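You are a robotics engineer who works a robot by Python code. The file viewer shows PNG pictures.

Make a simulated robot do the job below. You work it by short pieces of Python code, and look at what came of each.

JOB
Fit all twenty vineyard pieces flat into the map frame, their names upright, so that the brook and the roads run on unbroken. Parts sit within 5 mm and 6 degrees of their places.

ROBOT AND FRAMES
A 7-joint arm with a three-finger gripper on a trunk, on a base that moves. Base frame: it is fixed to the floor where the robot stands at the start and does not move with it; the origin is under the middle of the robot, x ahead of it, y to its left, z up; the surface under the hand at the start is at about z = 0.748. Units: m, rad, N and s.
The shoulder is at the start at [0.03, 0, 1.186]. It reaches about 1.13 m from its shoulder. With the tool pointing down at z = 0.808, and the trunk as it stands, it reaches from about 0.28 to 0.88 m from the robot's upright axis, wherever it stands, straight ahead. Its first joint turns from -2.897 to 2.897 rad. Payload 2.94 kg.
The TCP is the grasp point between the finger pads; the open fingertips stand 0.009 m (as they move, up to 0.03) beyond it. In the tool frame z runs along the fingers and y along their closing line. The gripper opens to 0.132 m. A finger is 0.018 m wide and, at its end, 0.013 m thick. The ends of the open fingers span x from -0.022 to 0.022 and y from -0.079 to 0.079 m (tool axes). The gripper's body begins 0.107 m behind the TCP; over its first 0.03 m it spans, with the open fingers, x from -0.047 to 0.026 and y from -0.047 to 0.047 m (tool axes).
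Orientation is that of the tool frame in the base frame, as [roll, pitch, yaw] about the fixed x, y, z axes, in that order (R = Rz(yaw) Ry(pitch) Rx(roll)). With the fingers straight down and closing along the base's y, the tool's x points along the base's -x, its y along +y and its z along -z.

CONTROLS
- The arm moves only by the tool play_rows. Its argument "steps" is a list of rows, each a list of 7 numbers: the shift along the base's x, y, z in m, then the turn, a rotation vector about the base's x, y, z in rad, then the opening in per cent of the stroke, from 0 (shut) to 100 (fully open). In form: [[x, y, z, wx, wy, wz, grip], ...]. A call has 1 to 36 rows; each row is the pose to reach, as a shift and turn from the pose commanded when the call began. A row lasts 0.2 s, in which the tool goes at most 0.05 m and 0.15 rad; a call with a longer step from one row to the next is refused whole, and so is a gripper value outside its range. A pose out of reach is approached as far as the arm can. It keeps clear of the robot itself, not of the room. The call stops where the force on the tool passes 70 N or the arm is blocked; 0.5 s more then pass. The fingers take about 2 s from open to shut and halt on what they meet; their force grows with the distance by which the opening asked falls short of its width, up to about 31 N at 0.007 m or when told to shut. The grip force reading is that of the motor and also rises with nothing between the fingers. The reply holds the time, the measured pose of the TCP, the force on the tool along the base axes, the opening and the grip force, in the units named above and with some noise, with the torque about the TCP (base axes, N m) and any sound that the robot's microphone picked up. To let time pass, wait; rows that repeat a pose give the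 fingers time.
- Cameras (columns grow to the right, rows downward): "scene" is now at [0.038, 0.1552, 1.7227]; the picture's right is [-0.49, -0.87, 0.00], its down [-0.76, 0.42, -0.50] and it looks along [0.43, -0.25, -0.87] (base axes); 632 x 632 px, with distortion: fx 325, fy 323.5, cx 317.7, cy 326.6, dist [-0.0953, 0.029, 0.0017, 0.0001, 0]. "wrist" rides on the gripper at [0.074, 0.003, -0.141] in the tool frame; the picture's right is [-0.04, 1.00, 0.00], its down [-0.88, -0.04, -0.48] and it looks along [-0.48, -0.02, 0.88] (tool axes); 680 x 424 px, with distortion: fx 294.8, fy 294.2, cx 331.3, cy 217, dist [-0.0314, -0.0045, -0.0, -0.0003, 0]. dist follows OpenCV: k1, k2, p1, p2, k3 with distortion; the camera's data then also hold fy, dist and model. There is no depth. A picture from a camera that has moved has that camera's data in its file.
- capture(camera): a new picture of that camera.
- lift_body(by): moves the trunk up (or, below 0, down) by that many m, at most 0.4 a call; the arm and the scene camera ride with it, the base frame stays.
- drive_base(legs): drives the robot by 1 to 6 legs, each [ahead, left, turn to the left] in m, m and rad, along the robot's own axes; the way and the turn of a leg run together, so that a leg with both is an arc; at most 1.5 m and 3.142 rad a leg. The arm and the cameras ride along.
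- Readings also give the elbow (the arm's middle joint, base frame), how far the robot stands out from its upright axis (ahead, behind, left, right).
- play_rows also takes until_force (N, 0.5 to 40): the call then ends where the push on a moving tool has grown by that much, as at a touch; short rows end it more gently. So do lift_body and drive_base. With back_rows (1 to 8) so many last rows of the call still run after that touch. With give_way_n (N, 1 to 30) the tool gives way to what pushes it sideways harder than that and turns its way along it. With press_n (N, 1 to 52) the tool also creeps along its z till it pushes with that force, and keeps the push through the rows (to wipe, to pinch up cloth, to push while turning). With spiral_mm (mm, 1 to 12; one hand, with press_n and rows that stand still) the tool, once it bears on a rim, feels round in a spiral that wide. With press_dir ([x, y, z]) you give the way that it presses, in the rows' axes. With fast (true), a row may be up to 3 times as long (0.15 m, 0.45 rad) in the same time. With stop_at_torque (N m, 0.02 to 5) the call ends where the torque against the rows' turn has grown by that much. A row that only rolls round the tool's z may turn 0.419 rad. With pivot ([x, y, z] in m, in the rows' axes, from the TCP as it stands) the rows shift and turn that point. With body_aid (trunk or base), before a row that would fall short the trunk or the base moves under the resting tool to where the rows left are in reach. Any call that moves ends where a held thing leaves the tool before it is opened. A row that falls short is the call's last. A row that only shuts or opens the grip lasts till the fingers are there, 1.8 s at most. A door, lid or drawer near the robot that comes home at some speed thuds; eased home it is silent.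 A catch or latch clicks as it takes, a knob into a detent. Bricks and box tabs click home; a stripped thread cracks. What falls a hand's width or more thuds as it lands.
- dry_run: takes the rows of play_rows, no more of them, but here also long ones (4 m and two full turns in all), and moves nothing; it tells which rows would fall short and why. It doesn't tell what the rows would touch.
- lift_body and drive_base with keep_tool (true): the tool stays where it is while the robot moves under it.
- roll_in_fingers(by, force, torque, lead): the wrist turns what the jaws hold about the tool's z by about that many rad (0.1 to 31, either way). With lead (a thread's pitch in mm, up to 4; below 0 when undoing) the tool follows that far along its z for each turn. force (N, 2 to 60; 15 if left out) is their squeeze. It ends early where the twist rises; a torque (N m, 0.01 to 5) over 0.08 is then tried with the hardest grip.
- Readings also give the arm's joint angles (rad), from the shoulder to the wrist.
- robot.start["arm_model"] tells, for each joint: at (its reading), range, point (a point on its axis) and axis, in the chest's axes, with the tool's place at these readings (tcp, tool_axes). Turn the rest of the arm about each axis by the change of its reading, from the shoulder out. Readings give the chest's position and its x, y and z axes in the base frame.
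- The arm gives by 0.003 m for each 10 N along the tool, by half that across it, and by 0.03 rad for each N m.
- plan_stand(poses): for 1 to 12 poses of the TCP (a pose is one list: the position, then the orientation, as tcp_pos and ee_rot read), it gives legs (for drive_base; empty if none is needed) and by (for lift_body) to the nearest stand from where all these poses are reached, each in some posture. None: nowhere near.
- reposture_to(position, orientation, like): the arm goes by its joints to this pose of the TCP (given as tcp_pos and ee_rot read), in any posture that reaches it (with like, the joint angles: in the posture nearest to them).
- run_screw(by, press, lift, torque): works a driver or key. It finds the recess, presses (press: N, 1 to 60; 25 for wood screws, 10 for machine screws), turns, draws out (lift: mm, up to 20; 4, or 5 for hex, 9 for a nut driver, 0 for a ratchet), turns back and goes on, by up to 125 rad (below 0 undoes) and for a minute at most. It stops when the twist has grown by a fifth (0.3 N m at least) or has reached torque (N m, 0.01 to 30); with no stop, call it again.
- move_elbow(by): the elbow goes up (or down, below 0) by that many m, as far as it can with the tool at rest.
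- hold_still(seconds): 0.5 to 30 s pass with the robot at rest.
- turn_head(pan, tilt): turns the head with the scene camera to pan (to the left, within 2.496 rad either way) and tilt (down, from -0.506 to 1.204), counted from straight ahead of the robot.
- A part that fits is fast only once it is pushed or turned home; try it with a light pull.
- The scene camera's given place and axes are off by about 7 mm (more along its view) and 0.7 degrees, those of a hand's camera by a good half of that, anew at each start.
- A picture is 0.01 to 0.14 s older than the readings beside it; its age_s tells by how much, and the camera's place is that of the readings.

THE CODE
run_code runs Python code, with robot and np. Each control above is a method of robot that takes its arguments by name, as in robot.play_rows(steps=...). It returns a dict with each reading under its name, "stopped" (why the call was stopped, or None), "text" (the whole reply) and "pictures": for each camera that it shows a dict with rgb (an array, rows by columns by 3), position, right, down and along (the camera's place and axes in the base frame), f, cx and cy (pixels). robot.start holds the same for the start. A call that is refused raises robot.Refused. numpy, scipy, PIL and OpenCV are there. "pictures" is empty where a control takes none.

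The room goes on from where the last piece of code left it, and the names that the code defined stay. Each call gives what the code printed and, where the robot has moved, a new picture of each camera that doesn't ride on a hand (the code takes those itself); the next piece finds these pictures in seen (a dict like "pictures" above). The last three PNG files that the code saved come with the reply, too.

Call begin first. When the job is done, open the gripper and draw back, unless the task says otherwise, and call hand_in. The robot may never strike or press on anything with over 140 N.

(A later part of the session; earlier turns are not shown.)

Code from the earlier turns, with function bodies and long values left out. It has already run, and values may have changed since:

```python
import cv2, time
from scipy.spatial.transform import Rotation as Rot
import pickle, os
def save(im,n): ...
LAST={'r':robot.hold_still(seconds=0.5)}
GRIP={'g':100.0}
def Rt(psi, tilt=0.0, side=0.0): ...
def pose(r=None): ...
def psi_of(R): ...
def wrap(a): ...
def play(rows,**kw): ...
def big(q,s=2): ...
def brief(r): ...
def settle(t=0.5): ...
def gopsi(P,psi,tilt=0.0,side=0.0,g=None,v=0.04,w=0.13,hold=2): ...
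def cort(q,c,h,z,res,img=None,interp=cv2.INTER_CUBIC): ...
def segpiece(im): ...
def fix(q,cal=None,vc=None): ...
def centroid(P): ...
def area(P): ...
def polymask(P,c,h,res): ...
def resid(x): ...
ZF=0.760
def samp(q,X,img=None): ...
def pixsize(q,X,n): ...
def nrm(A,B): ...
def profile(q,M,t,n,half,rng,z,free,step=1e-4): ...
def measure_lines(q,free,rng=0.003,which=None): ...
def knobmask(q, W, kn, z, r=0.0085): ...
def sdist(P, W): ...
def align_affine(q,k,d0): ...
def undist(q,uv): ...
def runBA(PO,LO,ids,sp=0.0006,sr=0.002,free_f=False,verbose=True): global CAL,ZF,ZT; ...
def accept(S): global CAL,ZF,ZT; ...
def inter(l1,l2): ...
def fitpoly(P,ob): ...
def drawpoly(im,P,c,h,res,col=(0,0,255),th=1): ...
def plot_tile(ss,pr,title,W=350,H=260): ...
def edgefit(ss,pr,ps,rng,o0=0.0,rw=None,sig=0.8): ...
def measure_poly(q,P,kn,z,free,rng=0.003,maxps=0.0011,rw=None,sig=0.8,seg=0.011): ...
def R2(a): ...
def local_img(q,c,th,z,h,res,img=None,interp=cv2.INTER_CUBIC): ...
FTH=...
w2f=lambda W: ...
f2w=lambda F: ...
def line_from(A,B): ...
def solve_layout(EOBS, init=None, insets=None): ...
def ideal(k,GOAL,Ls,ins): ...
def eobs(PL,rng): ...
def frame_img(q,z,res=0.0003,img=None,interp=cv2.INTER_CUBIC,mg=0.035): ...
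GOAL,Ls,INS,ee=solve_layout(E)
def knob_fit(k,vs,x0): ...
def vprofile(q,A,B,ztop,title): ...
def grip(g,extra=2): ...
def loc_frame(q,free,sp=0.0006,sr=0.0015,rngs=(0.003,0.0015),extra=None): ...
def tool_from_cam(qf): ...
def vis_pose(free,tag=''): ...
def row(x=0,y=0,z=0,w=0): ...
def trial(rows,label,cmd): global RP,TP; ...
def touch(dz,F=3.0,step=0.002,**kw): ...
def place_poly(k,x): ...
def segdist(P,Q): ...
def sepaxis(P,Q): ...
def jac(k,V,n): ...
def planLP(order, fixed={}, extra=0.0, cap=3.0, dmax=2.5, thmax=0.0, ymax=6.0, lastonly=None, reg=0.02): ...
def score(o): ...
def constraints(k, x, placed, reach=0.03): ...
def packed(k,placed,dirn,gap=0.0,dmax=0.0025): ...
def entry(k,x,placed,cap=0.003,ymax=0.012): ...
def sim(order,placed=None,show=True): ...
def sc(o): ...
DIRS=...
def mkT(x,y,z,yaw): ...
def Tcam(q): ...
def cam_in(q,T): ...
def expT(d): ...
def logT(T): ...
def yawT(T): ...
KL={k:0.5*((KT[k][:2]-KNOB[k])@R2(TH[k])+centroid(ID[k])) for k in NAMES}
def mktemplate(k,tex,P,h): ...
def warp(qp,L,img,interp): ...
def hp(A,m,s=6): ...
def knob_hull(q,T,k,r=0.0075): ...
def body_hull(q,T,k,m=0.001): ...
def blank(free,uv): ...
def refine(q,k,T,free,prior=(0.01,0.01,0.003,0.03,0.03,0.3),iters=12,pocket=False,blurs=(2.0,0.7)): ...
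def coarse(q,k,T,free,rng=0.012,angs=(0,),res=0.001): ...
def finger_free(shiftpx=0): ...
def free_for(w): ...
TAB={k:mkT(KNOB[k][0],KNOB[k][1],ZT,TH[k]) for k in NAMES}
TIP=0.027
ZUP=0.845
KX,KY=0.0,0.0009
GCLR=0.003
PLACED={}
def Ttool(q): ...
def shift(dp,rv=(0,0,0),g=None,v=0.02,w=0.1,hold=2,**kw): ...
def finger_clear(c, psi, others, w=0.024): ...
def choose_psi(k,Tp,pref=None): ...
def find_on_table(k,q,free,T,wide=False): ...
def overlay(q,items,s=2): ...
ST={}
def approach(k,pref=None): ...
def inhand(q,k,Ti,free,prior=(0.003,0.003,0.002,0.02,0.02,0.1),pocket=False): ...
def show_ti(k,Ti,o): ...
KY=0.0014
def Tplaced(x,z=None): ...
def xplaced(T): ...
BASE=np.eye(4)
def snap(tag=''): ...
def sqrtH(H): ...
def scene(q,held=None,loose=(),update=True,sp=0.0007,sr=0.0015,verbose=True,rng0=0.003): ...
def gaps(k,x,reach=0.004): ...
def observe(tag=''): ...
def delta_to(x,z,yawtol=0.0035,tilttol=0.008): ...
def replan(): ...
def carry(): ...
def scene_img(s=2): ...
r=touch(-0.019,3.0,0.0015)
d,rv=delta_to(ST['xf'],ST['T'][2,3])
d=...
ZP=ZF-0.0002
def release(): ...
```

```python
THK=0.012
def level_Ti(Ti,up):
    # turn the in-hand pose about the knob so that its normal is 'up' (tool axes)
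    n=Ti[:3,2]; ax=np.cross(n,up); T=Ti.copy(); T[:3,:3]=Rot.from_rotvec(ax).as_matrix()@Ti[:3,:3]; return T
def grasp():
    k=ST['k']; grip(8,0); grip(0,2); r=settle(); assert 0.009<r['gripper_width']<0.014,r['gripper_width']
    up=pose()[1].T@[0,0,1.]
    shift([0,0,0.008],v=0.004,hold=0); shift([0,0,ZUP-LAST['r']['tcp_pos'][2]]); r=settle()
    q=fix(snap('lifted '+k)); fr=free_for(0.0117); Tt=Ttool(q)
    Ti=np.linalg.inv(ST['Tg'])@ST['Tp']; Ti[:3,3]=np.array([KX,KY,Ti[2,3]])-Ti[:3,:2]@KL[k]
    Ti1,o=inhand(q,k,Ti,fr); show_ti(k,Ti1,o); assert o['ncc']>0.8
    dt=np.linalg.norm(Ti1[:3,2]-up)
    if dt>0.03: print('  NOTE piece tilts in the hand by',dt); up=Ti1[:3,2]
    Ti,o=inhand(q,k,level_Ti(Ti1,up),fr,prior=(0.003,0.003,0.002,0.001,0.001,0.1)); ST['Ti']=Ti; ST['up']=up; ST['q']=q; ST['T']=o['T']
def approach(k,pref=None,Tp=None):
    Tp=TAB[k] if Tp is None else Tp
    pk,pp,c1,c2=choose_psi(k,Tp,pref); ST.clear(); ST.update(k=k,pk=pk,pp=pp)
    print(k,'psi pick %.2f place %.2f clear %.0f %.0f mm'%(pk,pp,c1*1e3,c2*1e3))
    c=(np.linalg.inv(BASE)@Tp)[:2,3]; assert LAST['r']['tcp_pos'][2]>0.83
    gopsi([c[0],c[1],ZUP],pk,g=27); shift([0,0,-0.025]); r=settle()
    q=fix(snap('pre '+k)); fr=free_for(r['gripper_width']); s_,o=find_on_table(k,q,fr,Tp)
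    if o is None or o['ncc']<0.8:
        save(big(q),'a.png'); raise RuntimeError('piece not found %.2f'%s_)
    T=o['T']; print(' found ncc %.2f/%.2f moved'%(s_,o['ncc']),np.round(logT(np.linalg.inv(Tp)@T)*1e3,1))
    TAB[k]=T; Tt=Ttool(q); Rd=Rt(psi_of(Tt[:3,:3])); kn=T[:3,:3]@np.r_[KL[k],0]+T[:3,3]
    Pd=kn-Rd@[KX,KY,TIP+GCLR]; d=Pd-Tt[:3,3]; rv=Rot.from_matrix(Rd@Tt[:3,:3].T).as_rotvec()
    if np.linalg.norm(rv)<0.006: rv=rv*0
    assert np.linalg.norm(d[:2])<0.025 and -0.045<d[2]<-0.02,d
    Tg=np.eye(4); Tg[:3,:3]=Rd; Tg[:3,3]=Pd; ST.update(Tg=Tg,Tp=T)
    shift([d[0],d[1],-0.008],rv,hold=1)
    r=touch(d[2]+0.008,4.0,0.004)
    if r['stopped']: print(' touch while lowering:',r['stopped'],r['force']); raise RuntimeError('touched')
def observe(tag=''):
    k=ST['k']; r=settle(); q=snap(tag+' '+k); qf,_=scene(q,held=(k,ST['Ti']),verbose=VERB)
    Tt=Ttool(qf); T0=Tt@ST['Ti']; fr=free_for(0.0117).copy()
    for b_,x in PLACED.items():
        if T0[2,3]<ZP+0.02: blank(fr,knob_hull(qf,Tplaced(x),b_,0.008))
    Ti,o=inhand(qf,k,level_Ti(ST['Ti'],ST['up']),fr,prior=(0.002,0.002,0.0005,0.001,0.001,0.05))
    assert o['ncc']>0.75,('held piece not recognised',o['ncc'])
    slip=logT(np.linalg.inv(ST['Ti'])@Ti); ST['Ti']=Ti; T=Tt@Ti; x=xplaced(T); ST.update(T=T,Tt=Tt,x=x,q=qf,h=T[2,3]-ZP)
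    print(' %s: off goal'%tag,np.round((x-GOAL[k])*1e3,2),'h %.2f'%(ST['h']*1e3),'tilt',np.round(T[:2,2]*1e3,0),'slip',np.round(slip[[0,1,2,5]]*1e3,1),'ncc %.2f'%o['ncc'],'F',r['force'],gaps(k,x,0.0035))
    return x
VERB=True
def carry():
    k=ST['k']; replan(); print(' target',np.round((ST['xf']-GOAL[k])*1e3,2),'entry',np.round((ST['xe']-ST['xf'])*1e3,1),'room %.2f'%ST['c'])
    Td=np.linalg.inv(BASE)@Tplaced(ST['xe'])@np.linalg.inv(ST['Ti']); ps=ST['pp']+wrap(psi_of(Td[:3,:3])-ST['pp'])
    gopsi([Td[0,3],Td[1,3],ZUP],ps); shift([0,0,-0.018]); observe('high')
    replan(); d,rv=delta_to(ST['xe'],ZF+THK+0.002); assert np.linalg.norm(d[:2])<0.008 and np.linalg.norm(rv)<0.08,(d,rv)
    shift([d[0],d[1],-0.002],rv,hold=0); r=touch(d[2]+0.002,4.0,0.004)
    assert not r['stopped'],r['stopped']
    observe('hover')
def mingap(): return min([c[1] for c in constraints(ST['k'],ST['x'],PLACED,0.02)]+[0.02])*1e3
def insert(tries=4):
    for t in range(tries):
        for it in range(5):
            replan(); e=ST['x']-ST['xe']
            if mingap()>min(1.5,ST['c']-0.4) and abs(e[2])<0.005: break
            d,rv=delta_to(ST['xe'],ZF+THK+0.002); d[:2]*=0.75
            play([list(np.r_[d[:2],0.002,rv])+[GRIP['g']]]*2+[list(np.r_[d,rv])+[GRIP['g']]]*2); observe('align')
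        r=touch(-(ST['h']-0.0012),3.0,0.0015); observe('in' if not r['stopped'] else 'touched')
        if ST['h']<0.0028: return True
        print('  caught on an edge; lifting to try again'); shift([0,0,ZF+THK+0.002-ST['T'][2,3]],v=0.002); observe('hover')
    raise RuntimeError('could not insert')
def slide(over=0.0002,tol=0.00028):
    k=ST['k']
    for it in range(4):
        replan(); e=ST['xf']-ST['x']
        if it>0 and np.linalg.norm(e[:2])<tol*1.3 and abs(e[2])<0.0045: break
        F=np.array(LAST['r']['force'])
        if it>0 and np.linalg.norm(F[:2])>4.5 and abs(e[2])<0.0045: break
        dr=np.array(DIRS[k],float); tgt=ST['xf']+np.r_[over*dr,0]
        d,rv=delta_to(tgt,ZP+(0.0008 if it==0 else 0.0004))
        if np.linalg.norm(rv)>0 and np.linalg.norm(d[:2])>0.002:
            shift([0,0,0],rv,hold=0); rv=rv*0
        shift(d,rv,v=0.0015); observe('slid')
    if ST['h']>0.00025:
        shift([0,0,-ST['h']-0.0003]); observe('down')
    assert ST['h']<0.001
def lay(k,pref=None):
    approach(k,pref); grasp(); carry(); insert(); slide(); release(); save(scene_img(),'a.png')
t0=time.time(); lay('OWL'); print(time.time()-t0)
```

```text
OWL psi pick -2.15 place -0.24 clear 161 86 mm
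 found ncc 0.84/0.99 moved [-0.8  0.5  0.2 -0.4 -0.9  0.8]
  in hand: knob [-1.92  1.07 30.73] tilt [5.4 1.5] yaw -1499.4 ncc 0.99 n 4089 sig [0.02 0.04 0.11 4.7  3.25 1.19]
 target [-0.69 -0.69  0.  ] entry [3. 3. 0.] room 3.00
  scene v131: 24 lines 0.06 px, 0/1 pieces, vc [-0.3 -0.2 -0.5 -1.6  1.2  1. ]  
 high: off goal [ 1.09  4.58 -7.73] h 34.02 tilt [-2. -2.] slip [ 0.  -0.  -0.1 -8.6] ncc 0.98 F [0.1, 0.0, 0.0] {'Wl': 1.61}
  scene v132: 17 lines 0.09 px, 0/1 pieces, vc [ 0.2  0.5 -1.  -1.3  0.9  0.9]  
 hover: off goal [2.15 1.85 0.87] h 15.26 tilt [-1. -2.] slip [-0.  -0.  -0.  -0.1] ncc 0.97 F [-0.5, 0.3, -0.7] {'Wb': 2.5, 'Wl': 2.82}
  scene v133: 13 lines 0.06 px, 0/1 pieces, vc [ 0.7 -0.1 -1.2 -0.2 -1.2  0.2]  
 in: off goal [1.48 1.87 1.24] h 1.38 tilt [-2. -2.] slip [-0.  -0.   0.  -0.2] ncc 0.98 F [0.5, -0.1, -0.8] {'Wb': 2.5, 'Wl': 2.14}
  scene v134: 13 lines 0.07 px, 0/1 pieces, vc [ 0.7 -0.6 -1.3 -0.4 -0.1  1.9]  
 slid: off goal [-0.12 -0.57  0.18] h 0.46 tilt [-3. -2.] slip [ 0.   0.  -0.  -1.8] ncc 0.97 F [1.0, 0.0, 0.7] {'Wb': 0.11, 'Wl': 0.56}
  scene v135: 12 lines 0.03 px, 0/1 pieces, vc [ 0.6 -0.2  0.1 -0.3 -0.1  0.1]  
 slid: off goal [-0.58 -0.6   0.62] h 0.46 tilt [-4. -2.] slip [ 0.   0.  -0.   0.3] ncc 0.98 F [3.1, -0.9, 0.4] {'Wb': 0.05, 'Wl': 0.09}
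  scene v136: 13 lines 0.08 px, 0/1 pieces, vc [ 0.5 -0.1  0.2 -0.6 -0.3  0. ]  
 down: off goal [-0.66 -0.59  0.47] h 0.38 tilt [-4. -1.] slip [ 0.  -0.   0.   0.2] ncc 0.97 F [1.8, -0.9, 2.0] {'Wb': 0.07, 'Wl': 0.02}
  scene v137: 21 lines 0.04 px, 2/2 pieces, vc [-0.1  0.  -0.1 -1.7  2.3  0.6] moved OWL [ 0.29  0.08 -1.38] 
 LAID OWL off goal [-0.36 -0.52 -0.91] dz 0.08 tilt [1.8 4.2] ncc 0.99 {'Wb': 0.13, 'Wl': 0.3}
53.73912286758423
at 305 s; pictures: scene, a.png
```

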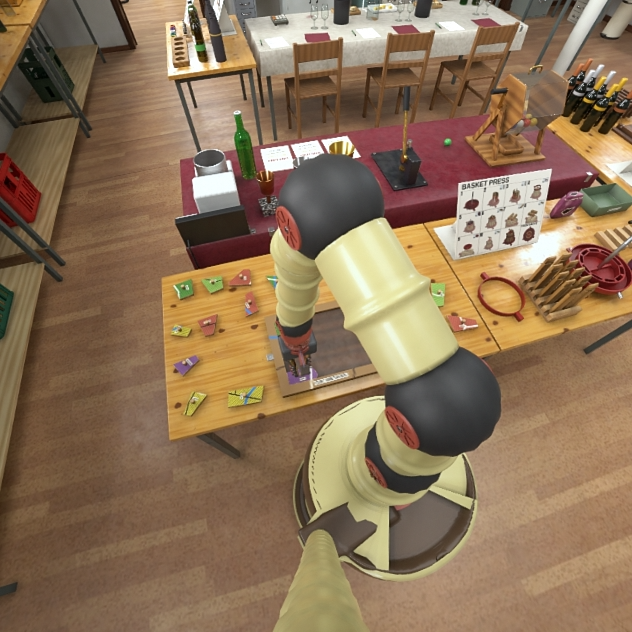

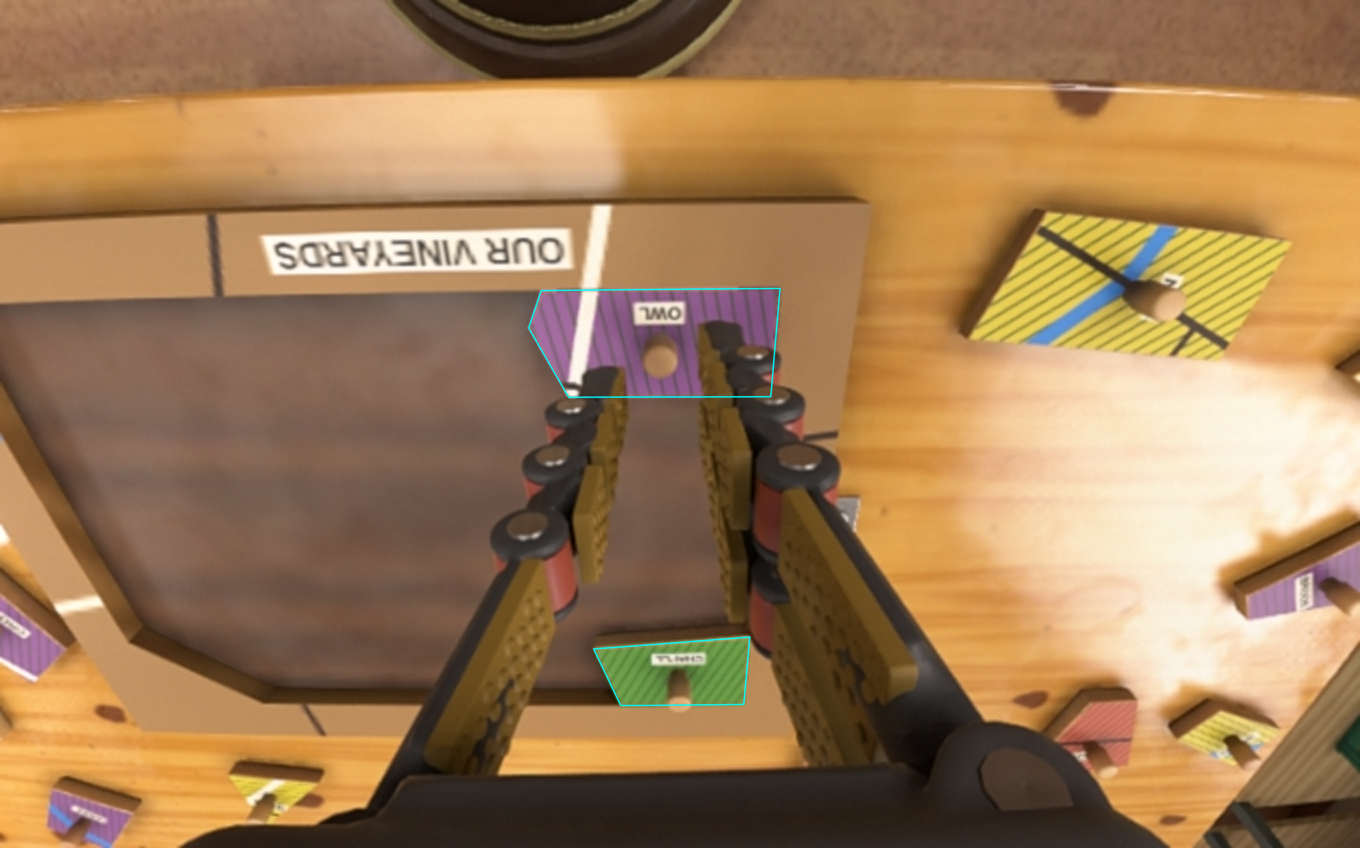

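```python
lay('FOX')
```

```text
FOX psi pick 1.10 place -0.24 clear 218 78 mm
 found ncc 0.78/0.99 moved [ 1.3  1.5 -0.2 -1.  -1.4  0.2]
  in hand: knob [-0.13  1.32 30.58] tilt [ 3.5 12.4] yaw -1542.9 ncc 0.98 n 5824 sig [0.03 0.08 0.17 6.36 6.53 1.93]
 target [0.69 0.32 0.  ] entry [-3.  -2.6  0. ] room 3.00
  scene v140: 13 lines 0.03 px, 0/2 pieces, vc [ 0.1  0.6 -0.6 -0.1  0.  -0.5]  
 high: off goal [-2.93 -1.68  7.03] h 36.68 tilt [-6.  2.] slip [-0. -0.  0.  5.] ncc 0.97 F [1.0, -0.3, -0.6] {'Wt': 2.47, 'Wr': 3.42}
  scene v141: 12 lines 0.03 px, 0/2 pieces, vc [ 0.6  0.7 -0.  -0.2 -0.8 -0.5]  
 hover: off goal [-2.99 -2.89 -0.96] h 12.58 tilt [ 1. -3.] slip [ 0.   0.  -0.   0.7] ncc 0.97 F [1.0, -0.9, -0.5] {}
  scene v142: 12 lines 0.05 px, 0/2 pieces, vc [ 0.   0.6 -1.2 -0.7  0.3 -2.1]  
 in: off goal [-3.03 -2.97 -0.34] h 0.92 tilt [ 1. -2.] slip [-0.   0.  -0.   0.8] ncc 0.97 F [-0.2, -0.4, 0.0] {}
  scene v143: 12 lines 0.04 px, 0/2 pieces, vc [ 0.3  0.3 -0.5 -1.2 -0.  -0.6]  
 slid: off goal [ 0.97 -0.18 -0.48] h 0.43 tilt [-0. -6.] slip [-0.  -0.   0.   0.7] ncc 0.97 F [1.6, 5.0, -0.1] {'Wt': 0.85, 'Wc': 0.18, 'Wr': -0.28}
  scene v144: 12 lines 0.04 px, 0/2 pieces, vc [ 0.3  0.3 -0.5 -1.2 -0.1 -0.6]  
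 down: off goal [ 0.98 -0.22 -0.72] h 0.41 tilt [-1. -6.] slip [ 0.   0.  -0.  -0.1] ncc 0.97 F [1.8, 3.7, -0.4] {'Wt': 0.88, 'Wc': 0.19, 'Wr': -0.3}
  scene v145: 12 lines 0.04 px, 2/3 pieces, vc [ 0.5  1.3 -0.6 -0.8 -0.9 -0.9] moved FOX [-0.04  0.08 -2.78] 
 LAID FOX off goal [ 0.94 -0.14 -3.5 ] dz -0.01 tilt [-1.3  4.5] ncc 0.99 {'Wt': 0.72, 'Wc': 0.04, 'Wr': -0.25}
at 338 s; pictures: scene, a.png
```

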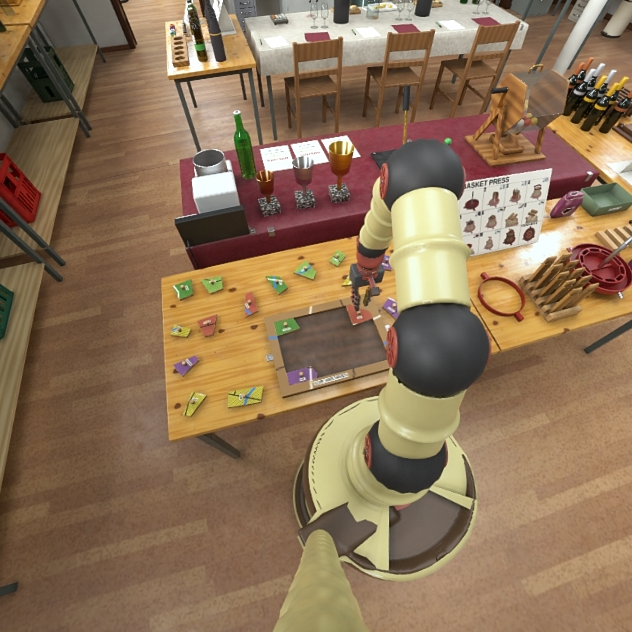

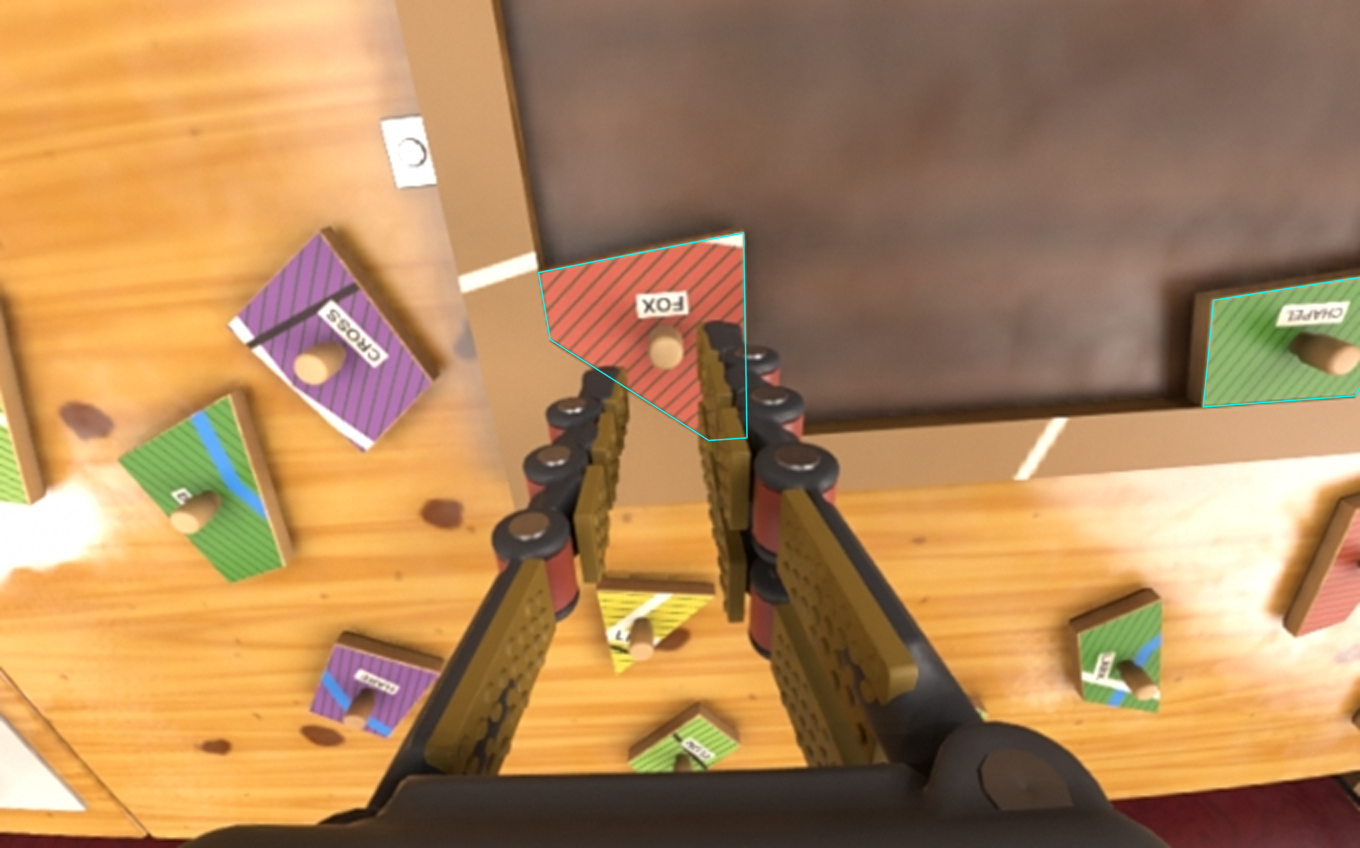

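```python
THK=0.013
def slide(over=0.0002,tol=0.00028):
    k=ST['k']
    for it in range(4):
        replan(); e=ST['xf']-ST['x']; F=np.array(LAST['r']['force']); Fl=np.linalg.norm(F[:2])
        if it>0 and np.linalg.norm(e[:2])<tol*1.3 and abs(e[2])<0.0045 and Fl<6: break
        if it>1 and Fl>3 and Fl<8 and abs(e[2])<0.0045 and np.linalg.norm(e[:2])<0.0007: break
        dr=np.array(DIRS[k],float); tgt=ST['xf']+np.r_[over*dr,0]
        d,rv=delta_to(tgt,ZP+(0.0009 if it==0 else 0.0005))
        if Fl>2: d[:2]+=F[:2]/6700*(1-1.5/Fl)
        if np.linalg.norm(rv)>0 and np.linalg.norm(d[:2])>0.002:
            shift([0,0,0],rv,hold=0); rv=rv*0
        shift(d,rv,v=0.0015); observe('slid')
    if ST['h']>0.0005:
        shift([0,0,-ST['h']-0.0003]); observe('down')
    assert ST['h']<0.0012
VERB=False
lay('OAK'); os.replace('a.png','b.png'); lay('BROOK')
```

```text
OAK psi pick 2.45 place -0.24 clear 13 106 mm
 found ncc 0.92/0.99 moved [ 0.3 -0.8  0.6 -1.4  0.3 -1.4]
  in hand: knob [-0.12  1.43 28.49] tilt [ 3.1 13.8] yaw -1559.2 ncc 0.98 n 3289 sig [0.03 0.08 0.24 9.45 8.44 1.45]
 target [1.38 0.69 0.  ] entry [-3. -3.  0.] room 3.00
 high: off goal [-3.68 -0.87  1.64] h 36.64 tilt [ 1. -1.] slip [ 0.   0.  -0.1 -0.1] ncc 0.98 F [-0.5, 0.2, -0.1] {'Wt': 1.52}
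 hover: off goal [ 0.34 -2.34  1.7 ] h 15.56 tilt [ 1. -0.] slip [ 0.   0.  -0.   0.1] ncc 0.97 F [-0.1, -1.2, -0.2] {'Wt': 2.99, 'FOX': 1.09}
 align: off goal [-1.7  -2.84  1.57] h 15.00 tilt [ 1. -1.] slip [-0. -0.  0.  0.] ncc 0.97 F [-0.3, 0.8, -0.2] {'Wt': 3.5, 'FOX': 3.14}
 in: off goal [-0.83 -2.87  1.78] h 1.31 tilt [ 0. -1.] slip [-0.  -0.   0.   0.1] ncc 0.97 F [-0.4, 0.1, -1.4] {'FOX': 2.32}
 slid: off goal [1.25 0.02 1.68] h 1.67 tilt [ 2. -2.] slip [ 0.   0.  -0.   0.1] ncc 0.97 F [0.1, 0.3, -0.4] {'Wt': 0.64, 'FOX': 0.17}
 slid: off goal [1.37 0.65 0.22] h 0.48 tilt [ 3. -2.] slip [-0.   0.  -0.  -0.2] ncc 0.97 F [-2.8, 1.8, 0.4] {'Wt': 0.03, 'FOX': 0.17}
  scene v154: 14 lines 0.03 px, 3/4 pieces, vc [-0.4  0.9 -1.3 -0.   1.2 -0.7] moved OAK [-0.06 -0.1  -0.69] 
 LAID OAK off goal [ 1.31  0.55 -0.47] dz 0.02 tilt [-6.1  0.6] ncc 0.99 {'Wt': 0.14, 'FOX': 0.15}
BROOK psi pick 2.41 place 0.31 clear 11 104 mm
 found ncc 0.93/0.98 moved [ 1.6  0.6  0.  -0.3  0.6  0.7]
  in hand: knob [-0.8   1.33 28.96] tilt [ 2.5 -6.9] yaw -1170.6 ncc 0.96 n 2193 sig [ 0.1   0.19  0.5   9.18 16.38  5.49]
 target [1.91 0.69 0.  ] entry [-4.3 -3.   0. ] room 3.00
 high: off goal [-2.14 -1.88  2.35] h 36.54 tilt [-6. 10.] slip [ 0.  -0.1  0.  -1.4] ncc 0.95 F [-1.3, 0.1, -0.2] {'Wt': 2.49, 'OAK': 2.83}
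 hover: off goal [-2.61 -2.39  1.99] h 14.38 tilt [-2. -3.] slip [-0.  -0.  -0.  -0.3] ncc 0.95 F [0.2, -0.7, -0.1] {'Wt': 3.01, 'OAK': 3.11}
 in: off goal [-2.81 -3.07  2.48] h 1.94 tilt [-2. -3.] slip [ 0.  -0.   0.   0.4] ncc 0.95 F [0.2, 0.1, -0.1] {'OAK': 3.06}
 slid: off goal [ 1.96  0.96 -0.41] h 0.31 tilt [-1. -5.] slip [-0.  -0.   0.  -2.6] ncc 0.95 F [-0.3, 2.3, 1.1] {'Wt': -0.28, 'OAK': 0.11}
  scene v161: 10 lines 0.03 px, 5/5 pieces, vc [-0.1 -0.   0.7  1.2  0.  -1.1] moved BROOK [-0.12 -0.11 -0.07] 
 LAID BROOK off goal [ 1.85  0.85 -0.48] dz 0.00 tilt [ -2.5 -10.1] ncc 0.99 {'Wt': -0.17, 'OAK': 0.15}
at 414 s; pictures: scene, b.png, a.png
```

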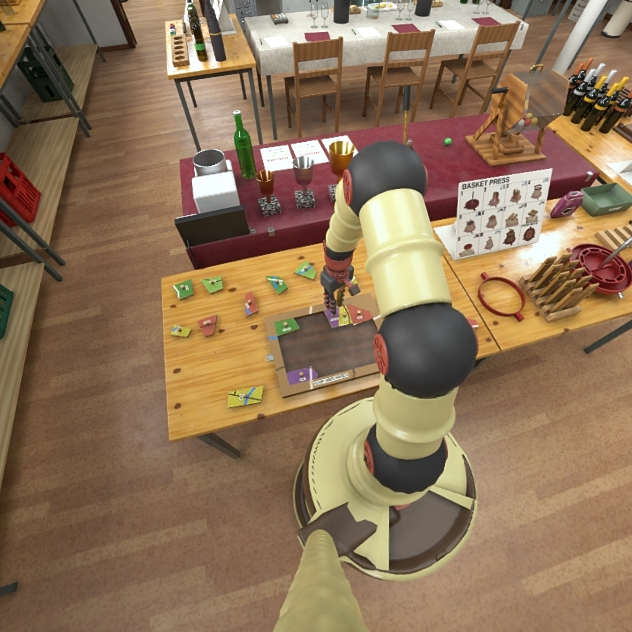

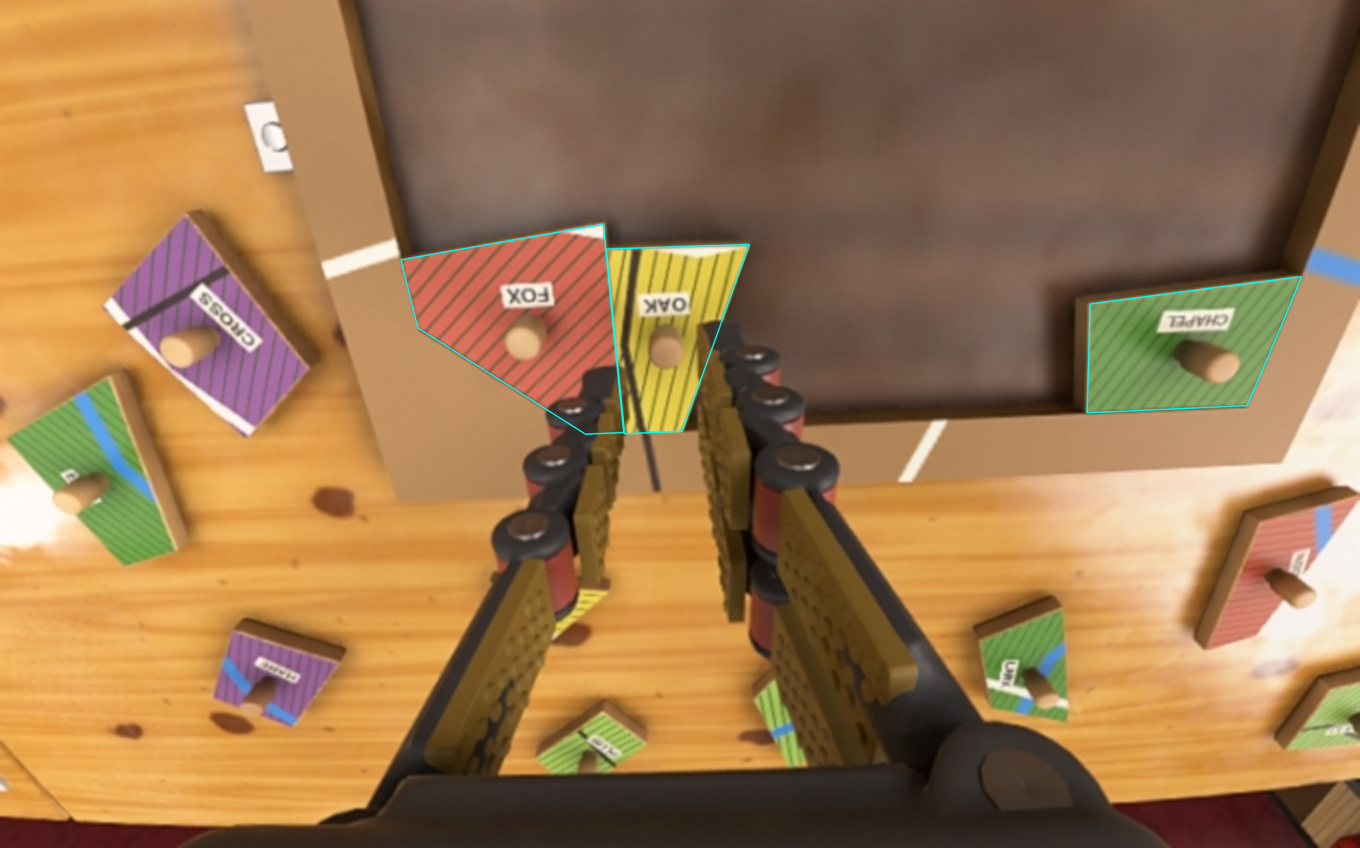

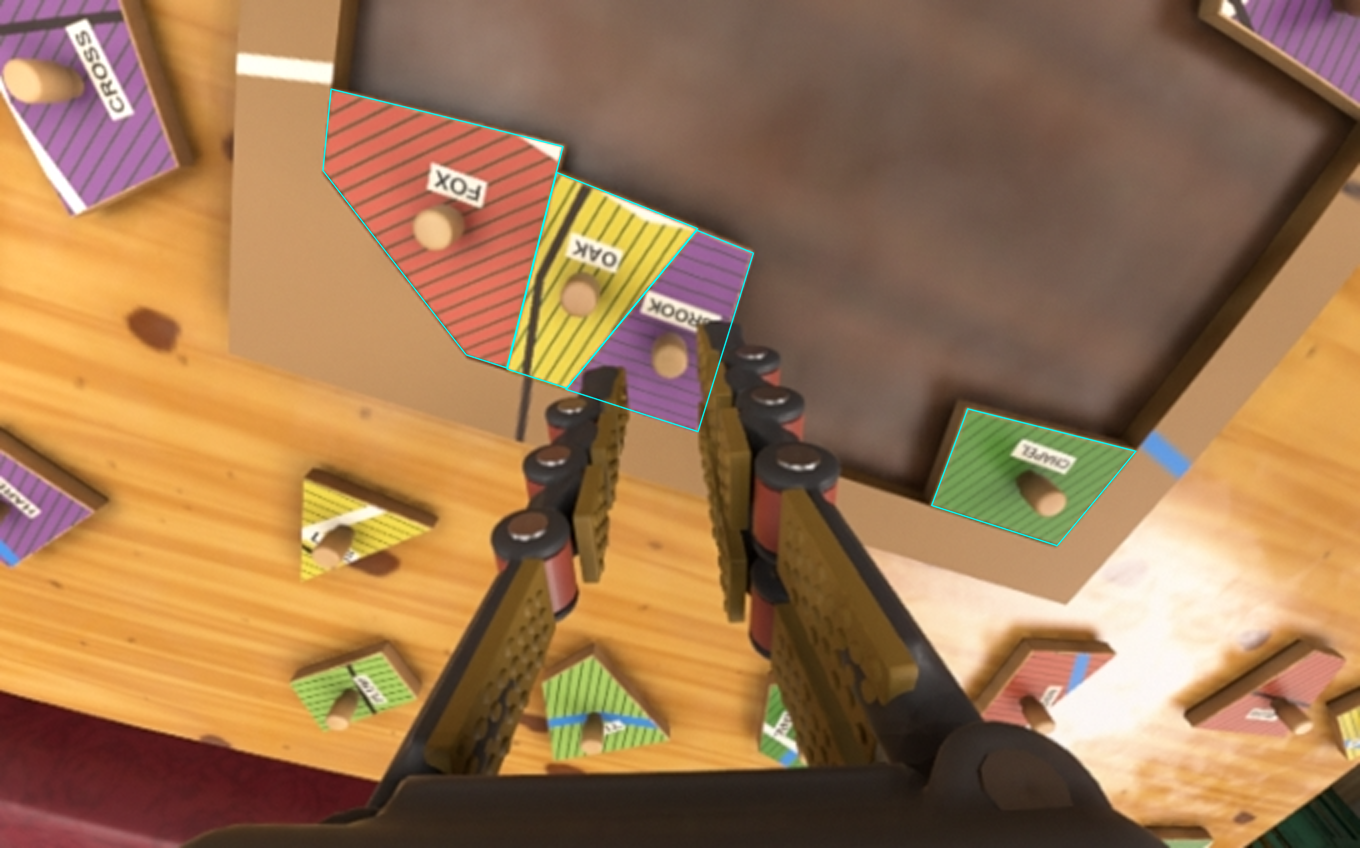

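```python
lay('MILL')
```

```text
MILL psi pick 0.97 place -0.24 clear 35 87 mm
 found ncc 0.77/0.98 moved [ 0.4  0.7 -0.  -1.1 -0.3 -1.1]
  in hand: knob [-0.23  1.43 30.07] tilt [1.  0.9] yaw -1573.3 ncc 0.96 n 7868 sig [0.02 0.04 0.08 3.88 2.21 0.83]
 target [2.39 0.69 0.  ] entry [-1.6 -1.8  0. ] room 1.81
 high: off goal [ 1.12 -1.74 11.16] h 36.31 tilt [-6.  4.] slip [-0.   0.   0.   6.4] ncc 0.97 F [1.1, 0.6, -0.8] {'Wt': 1.89, 'CHAPEL': 1.49, 'BROOK': 1.18}
 hover: off goal [ 0.3  -0.6   3.37] h 14.40 tilt [ 3. -0.] slip [-0.   0.  -0.   0.7] ncc 0.97 F [-1.0, -0.1, -0.7] {'Wt': 1.12, 'CHAPEL': 1.24, 'BROOK': 2.16}
 align: off goal [ 0.41 -1.2   3.93] h 15.14 tilt [ 3. -1.] slip [-0.  -0.   0.   0.5] ncc 0.96 F [-0.4, 0.5, -0.2] {'Wt': 1.7, 'CHAPEL': 1.16, 'BROOK': 2.13}
 align: off goal [ 0.44 -1.02 -4.36] h 15.26 tilt [ 5. -1.] slip [-0.   0.  -0.   0.3] ncc 0.97 F [1.4, 0.0, 0.5] {'Wt': 1.44, 'CHAPEL': 1.33, 'BROOK': 2.22}
 align: off goal [ 1.67 -1.52 -3.99] h 15.07 tilt [-2.  3.] slip [0.  0.  0.  0.4] ncc 0.96 F [0.6, -0.3, -0.9] {'Wt': 1.96, 'CHAPEL': 2.39, 'BROOK': 1.1}
 align: off goal [ 0.79 -0.62  5.5 ] h 14.99 tilt [-1.  3.] slip [-0.  -0.   0.   0.7] ncc 0.96 F [-0.2, 0.0, -0.2] {'Wt': 1.05, 'CHAPEL': 1.57, 'BROOK': 1.71}
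 align: off goal [ 0.36 -1.29 -2.71] h 15.04 tilt [-5. -4.] slip [-0.   0.  -0.   0.6] ncc 0.97 F [-0.4, -0.1, 0.2] {'Wt': 1.81, 'CHAPEL': 1.21, 'BROOK': 2.37}
 in: off goal [ 1.09 -1.51 -1.67] h 1.78 tilt [-5. -4.] slip [-0. -0.  0.  1.] ncc 0.96 F [0.5, -0.8, -1.1] {'Wt': 2.09, 'CHAPEL': 1.85, 'BROOK': 1.69}
 slid: off goal [ 2.05  0.66 -3.56] h 1.08 tilt [-3. -5.] slip [ 0.  0. -0.  0.] ncc 0.97 F [-1.2, -0.2, -1.0] {'Wt': -0.2, 'CHAPEL': 3.32, 'BROOK': 0.46}
 slid: off goal [2.42 0.5  0.53] h 0.29 tilt [4. 1.] slip [-0.  -0.   0.  -1.1] ncc 0.96 F [-1.1, 1.8, -0.8] {'Wt': 0.17, 'BROOK': 0.25}
  scene v174: 11 lines 0.04 px, 5/6 pieces, vc [ 0.7  0.8 -0.7  0.2  2.1 -1.3] moved MILL [ 0.16  0.25 -6.37] 
 LAID MILL off goal [ 2.58  0.75 -5.85] dz 0.09 tilt [ 0.9 -0.2] ncc 0.98 {'Wt': -0.42, 'CHAPEL': 3.82, 'BROOK': -0.03}
at 454 s; pictures: scene, a.png
```

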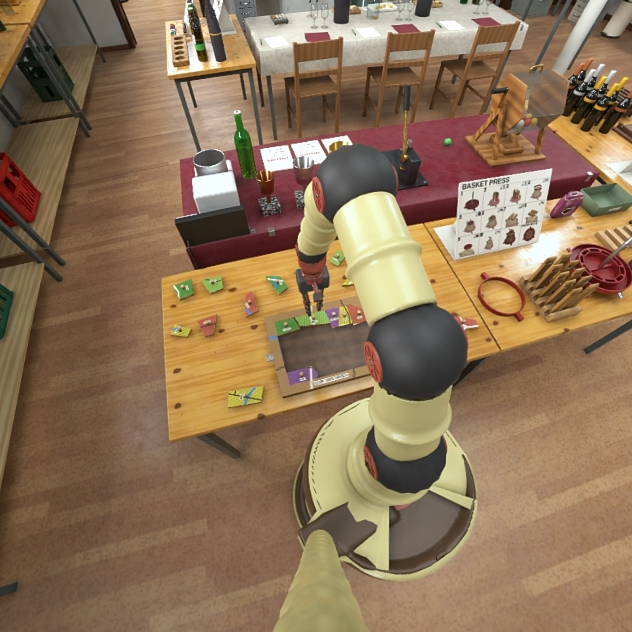

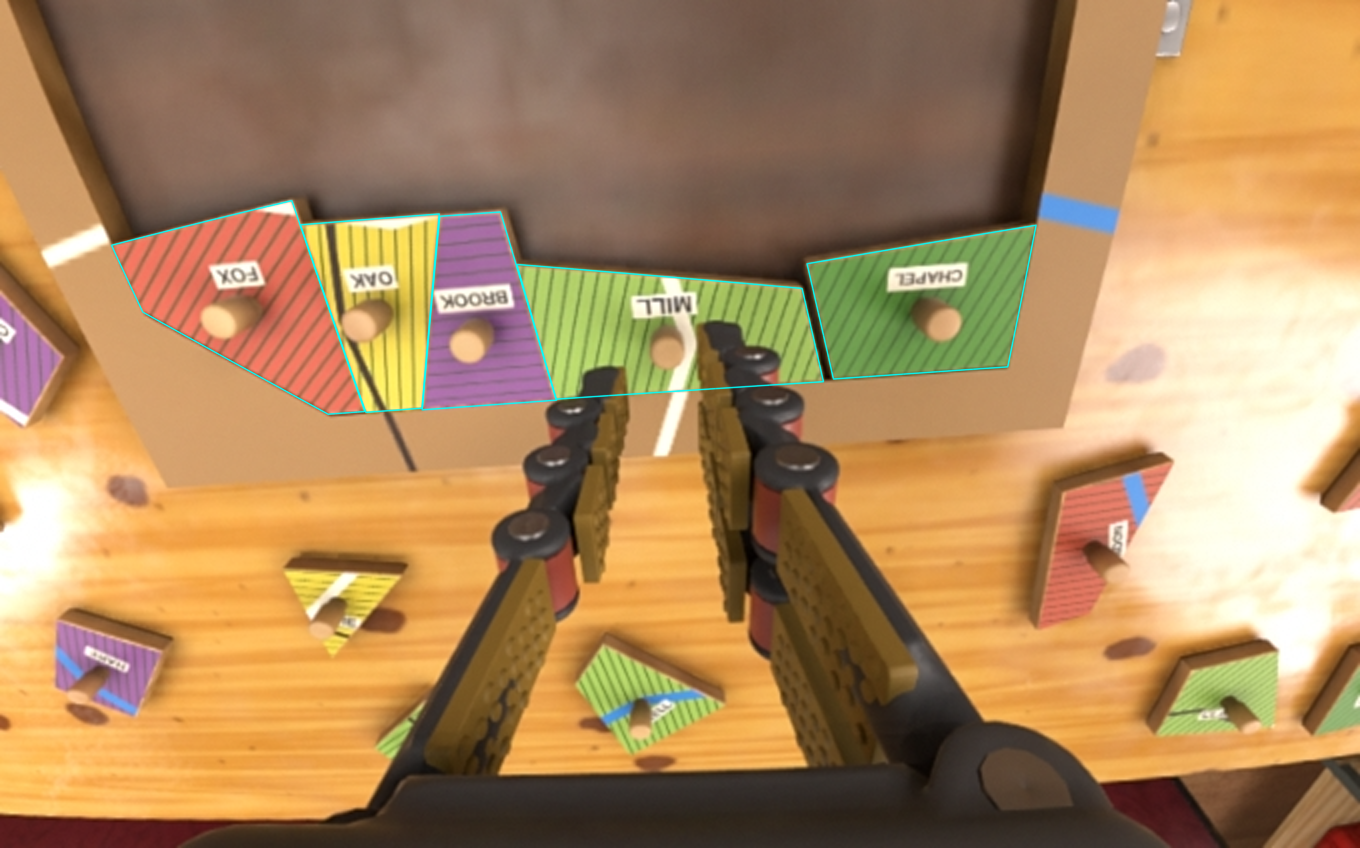

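```python
def delta_to(x,z,yawtol=0.0048,tilttol=0.011):
    T=ST['T']; Td=Tplaced(x,z); rv=Rot.from_matrix(Td[:3,:3]@T[:3,:3].T).as_rotvec()
    if abs(rv[2])<yawtol and np.linalg.norm(rv[:2])<tilttol: rv=rv*0
    elif np.linalg.norm(rv)<0.015: rv=rv*np.array([0.5,0.5,0.7])
    Rn=Rot.from_rotvec(rv).as_matrix(); p_=ST['Tt'][:3,3]
    return Td[:3,3]+Rn@(p_-T[:3,3])-p_,rv
def insert(tries=4):
    for t in range(tries):
        for it in range(5):
            replan(); e=ST['x']-ST['xe']
            if mingap()>min(1.4,ST['c']-0.55) and abs(e[2])<0.007: break
            d,rv=delta_to(ST['xe'],ZF+THK+0.002); d[:2]*=0.6
            play([list(np.r_[d[:2],0.002,rv])+[GRIP['g']]]*2+[list(np.r_[d,rv])+[GRIP['g']]]*2); observe('align')
        r=touch(-(ST['h']-0.0010),3.0,0.0015); observe('in' if not r['stopped'] else 'touched')
        if ST['h']<0.0030: return True
        print('  caught on an edge; lifting to try again'); shift([0,0,ZF+THK+0.002-ST['T'][2,3]],v=0.002); observe('hover')
    raise RuntimeError('could not insert')
lay('HARE'); os.replace('a.png','b.png'); lay('ROSE')
```

```text
HARE psi pick -0.95 place -0.24 clear 36 101 mm
 found ncc 0.97/0.98 moved [-0.8  1.1  0.7 -1.8 -1.3 -1.1]
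  in hand: knob [ 1.17  1.26 28.49] tilt [-8.9 -5.9] yaw -1614.5 ncc 0.96 n 4420 sig [0.04 0.09 0.24 4.72 7.95 1.66]
 target [-0.69  0.73  0.  ] entry [ 3.  -2.7  0. ] room 3.00
 high: off goal [ 2.87 -3.17  0.95] h 36.80 tilt [3. 1.] slip [0.  0.  0.  7.5] ncc 0.95 F [0.0, 0.6, 0.1] {}
 hover: off goal [ 1.74 -0.89  1.92] h 15.55 tilt [4. 2.] slip [-0.  -0.   0.   0.9] ncc 0.95 F [-0.1, 0.2, -0.6] {'Wl': 2.36, 'CHAPEL': 1.84}
 in: off goal [ 2.28 -0.85 87.11] h 0.65 tilt [5. 3.] slip [-0.1  0.6 -0.1 86.1] ncc 0.96 F [-0.3, -0.9, -0.7] {'Wl': 0.08, 'CHAPEL': -0.28}
 slid: off goal [ 1.12  0.1  54.92] h 0.71 tilt [ 8. -4.] slip [-0.   0.5  0.1 57. ] ncc 0.96 F [-4.4, -4.2, -1.0] {'Wl': -0.04, 'CHAPEL': 0.04}
 slid: off goal [-0.71  1.25  1.91] h 0.61 tilt [3. 4.] slip [-0.  -0.   0.  -0.6] ncc 0.96 F [-4.8, -1.3, -0.7] {'Wl': -0.08, 'CHAPEL': 0.17}
 down: off goal [-0.74  1.3  -0.37] h 0.35 tilt [0. 4.] slip [ 0.   0.  -0.  -2.7] ncc 0.96 F [-4.6, -4.5, 2.2] {'Wl': -0.07, 'CHAPEL': 0.12}
  scene v183: 6 lines 0.04 px, 6/7 pieces, vc [-0.3 -1.2 -1.4 -0.1 -0.2  0.7] moved HARE [ 0.13 -0.05 -1.39] 
 LAID HARE off goal [-0.61  1.25 -1.76] dz 0.17 tilt [3.1 0.9] ncc 0.98 {'Wl': 0.0, 'CHAPEL': 0.15}
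ROSE psi pick 2.99 place -0.29 clear 47 52 mm
 found ncc 0.87/0.98 moved [-0.4 -0.4 -0.4 -0.3  1.   1.5]
  in hand: knob [-1.39  1.16 30.24] tilt [-10.2   4.7] yaw -1626.8 ncc 0.96 n 4350 sig [0.06 0.14 0.29 8.36 9.12 2.69]
 target [-1.09 -0.69  0.  ] entry [4.6 3.  0. ] room 3.00
Traceback (most recent call last):
  File "code44", line 19, in <module>
    lay('HARE'); os.replace('a.png','b.png'); lay('ROSE')
                                              ~~~^^^^^^^^
  File "code40", line 81, in lay
    approach(k,pref); grasp(); carry(); insert(); slide(); release(); save(scene_img(),'a.png')
                               ~~~~~^^
  File "code40", line 48, in carry
    gopsi([Td[0,3],Td[1,3],ZUP],ps); shift([0,0,-0.018]); observe('high')
                                                          ~~~~~~~^^^^^^^^
  File "code40", line 40, in observe
    assert o['ncc']>0.75,('held piece not recognised',o['ncc'])
           ^^^^^^^^^^^^^
AssertionError: ('held piece not recognised', 0.4998169541358948)
at 515 s; pictures: scene, b.png
```

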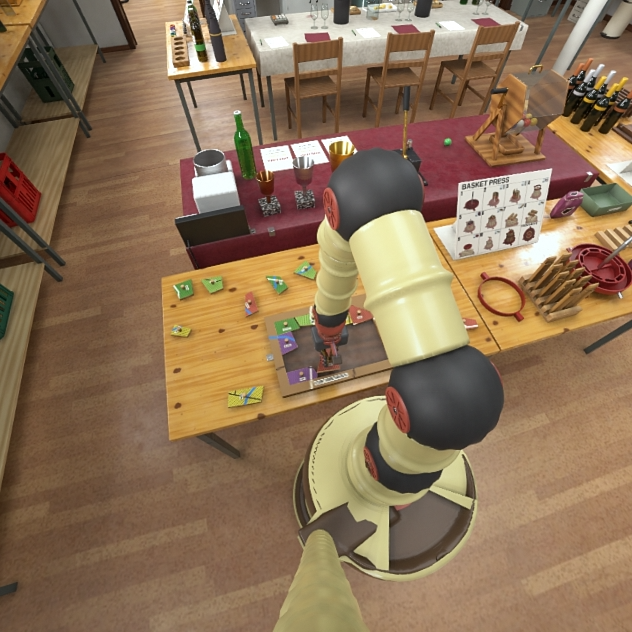

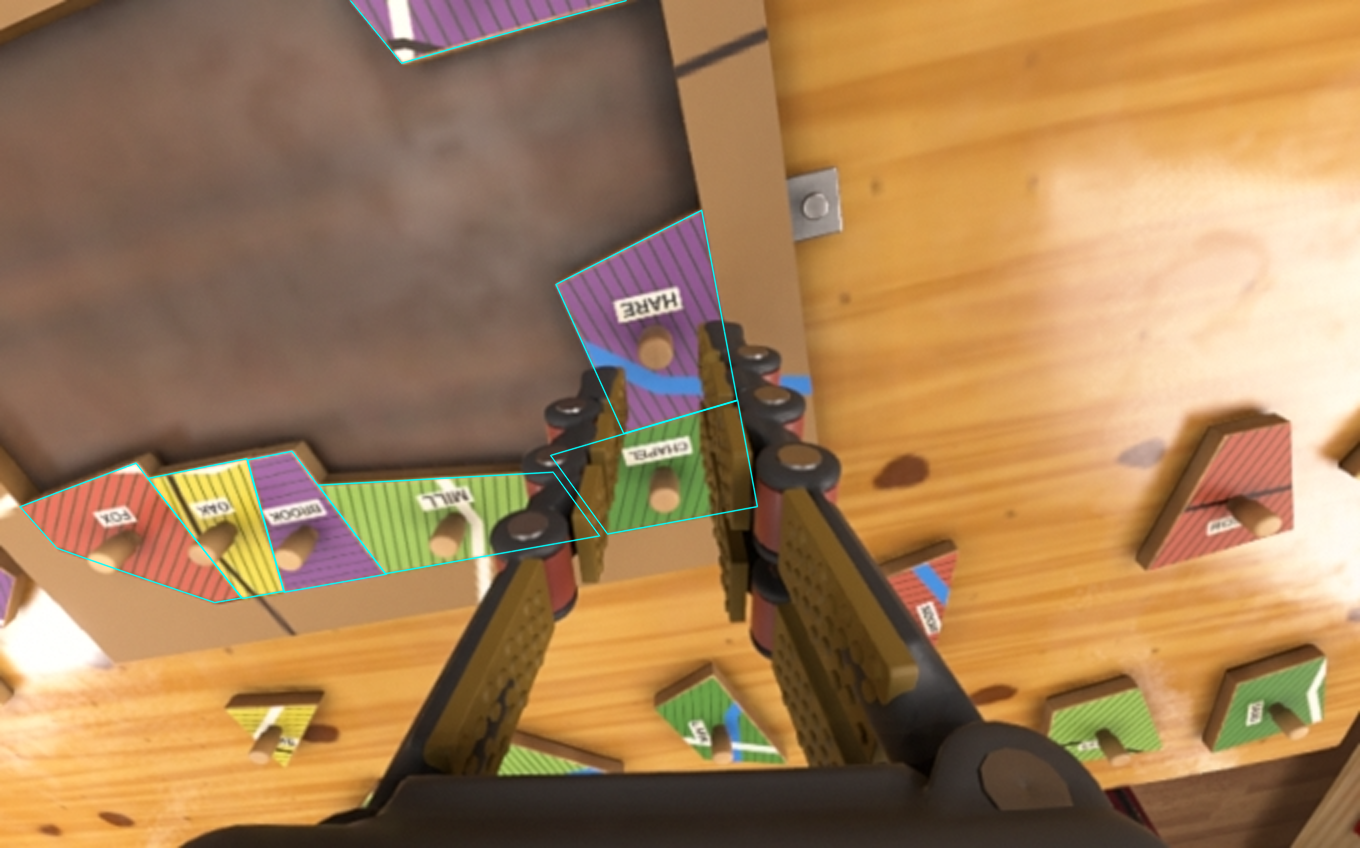

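```python
r=settle(); brief(r); q=fix(snap('check')); fr=free_for(0.0117); Tt=Ttool(q)
s_,Tc=coarse(q,'ROSE',Tt@ST['Ti'],fr,0.004,angs=np.arange(-0.3,0.31,0.03)); Ti,o=inhand(q,'ROSE',np.linalg.inv(Tt)@Tc,fr); print(s_); show_ti('ROSE',Ti,o)
save(overlay(q,[('ROSE',Tt@ST['Ti'],(255,0,0)),('ROSE',o['T'],(0,0,255))],4)[300:1200,800:1900],'a.png')
```

```text
515.8 [0.3764, -0.0659, 0.8274] [-3.134, 0.003, 2.883] F [0.6, -0.3, -1.1] w 0.0114 27.1 q [0.187, 0.115, 0.909, 1.946, -0.04, 0.166, 0.112]
0.5723276734352112
  in hand: knob [-0.85  1.38 30.38] tilt [-7.  -3.8] yaw -1510.5 ncc 0.96 n 4347 sig [0.06 0.15 0.3  8.45 7.91 3.05]
at 516 s; pictures: scene, a.png
```

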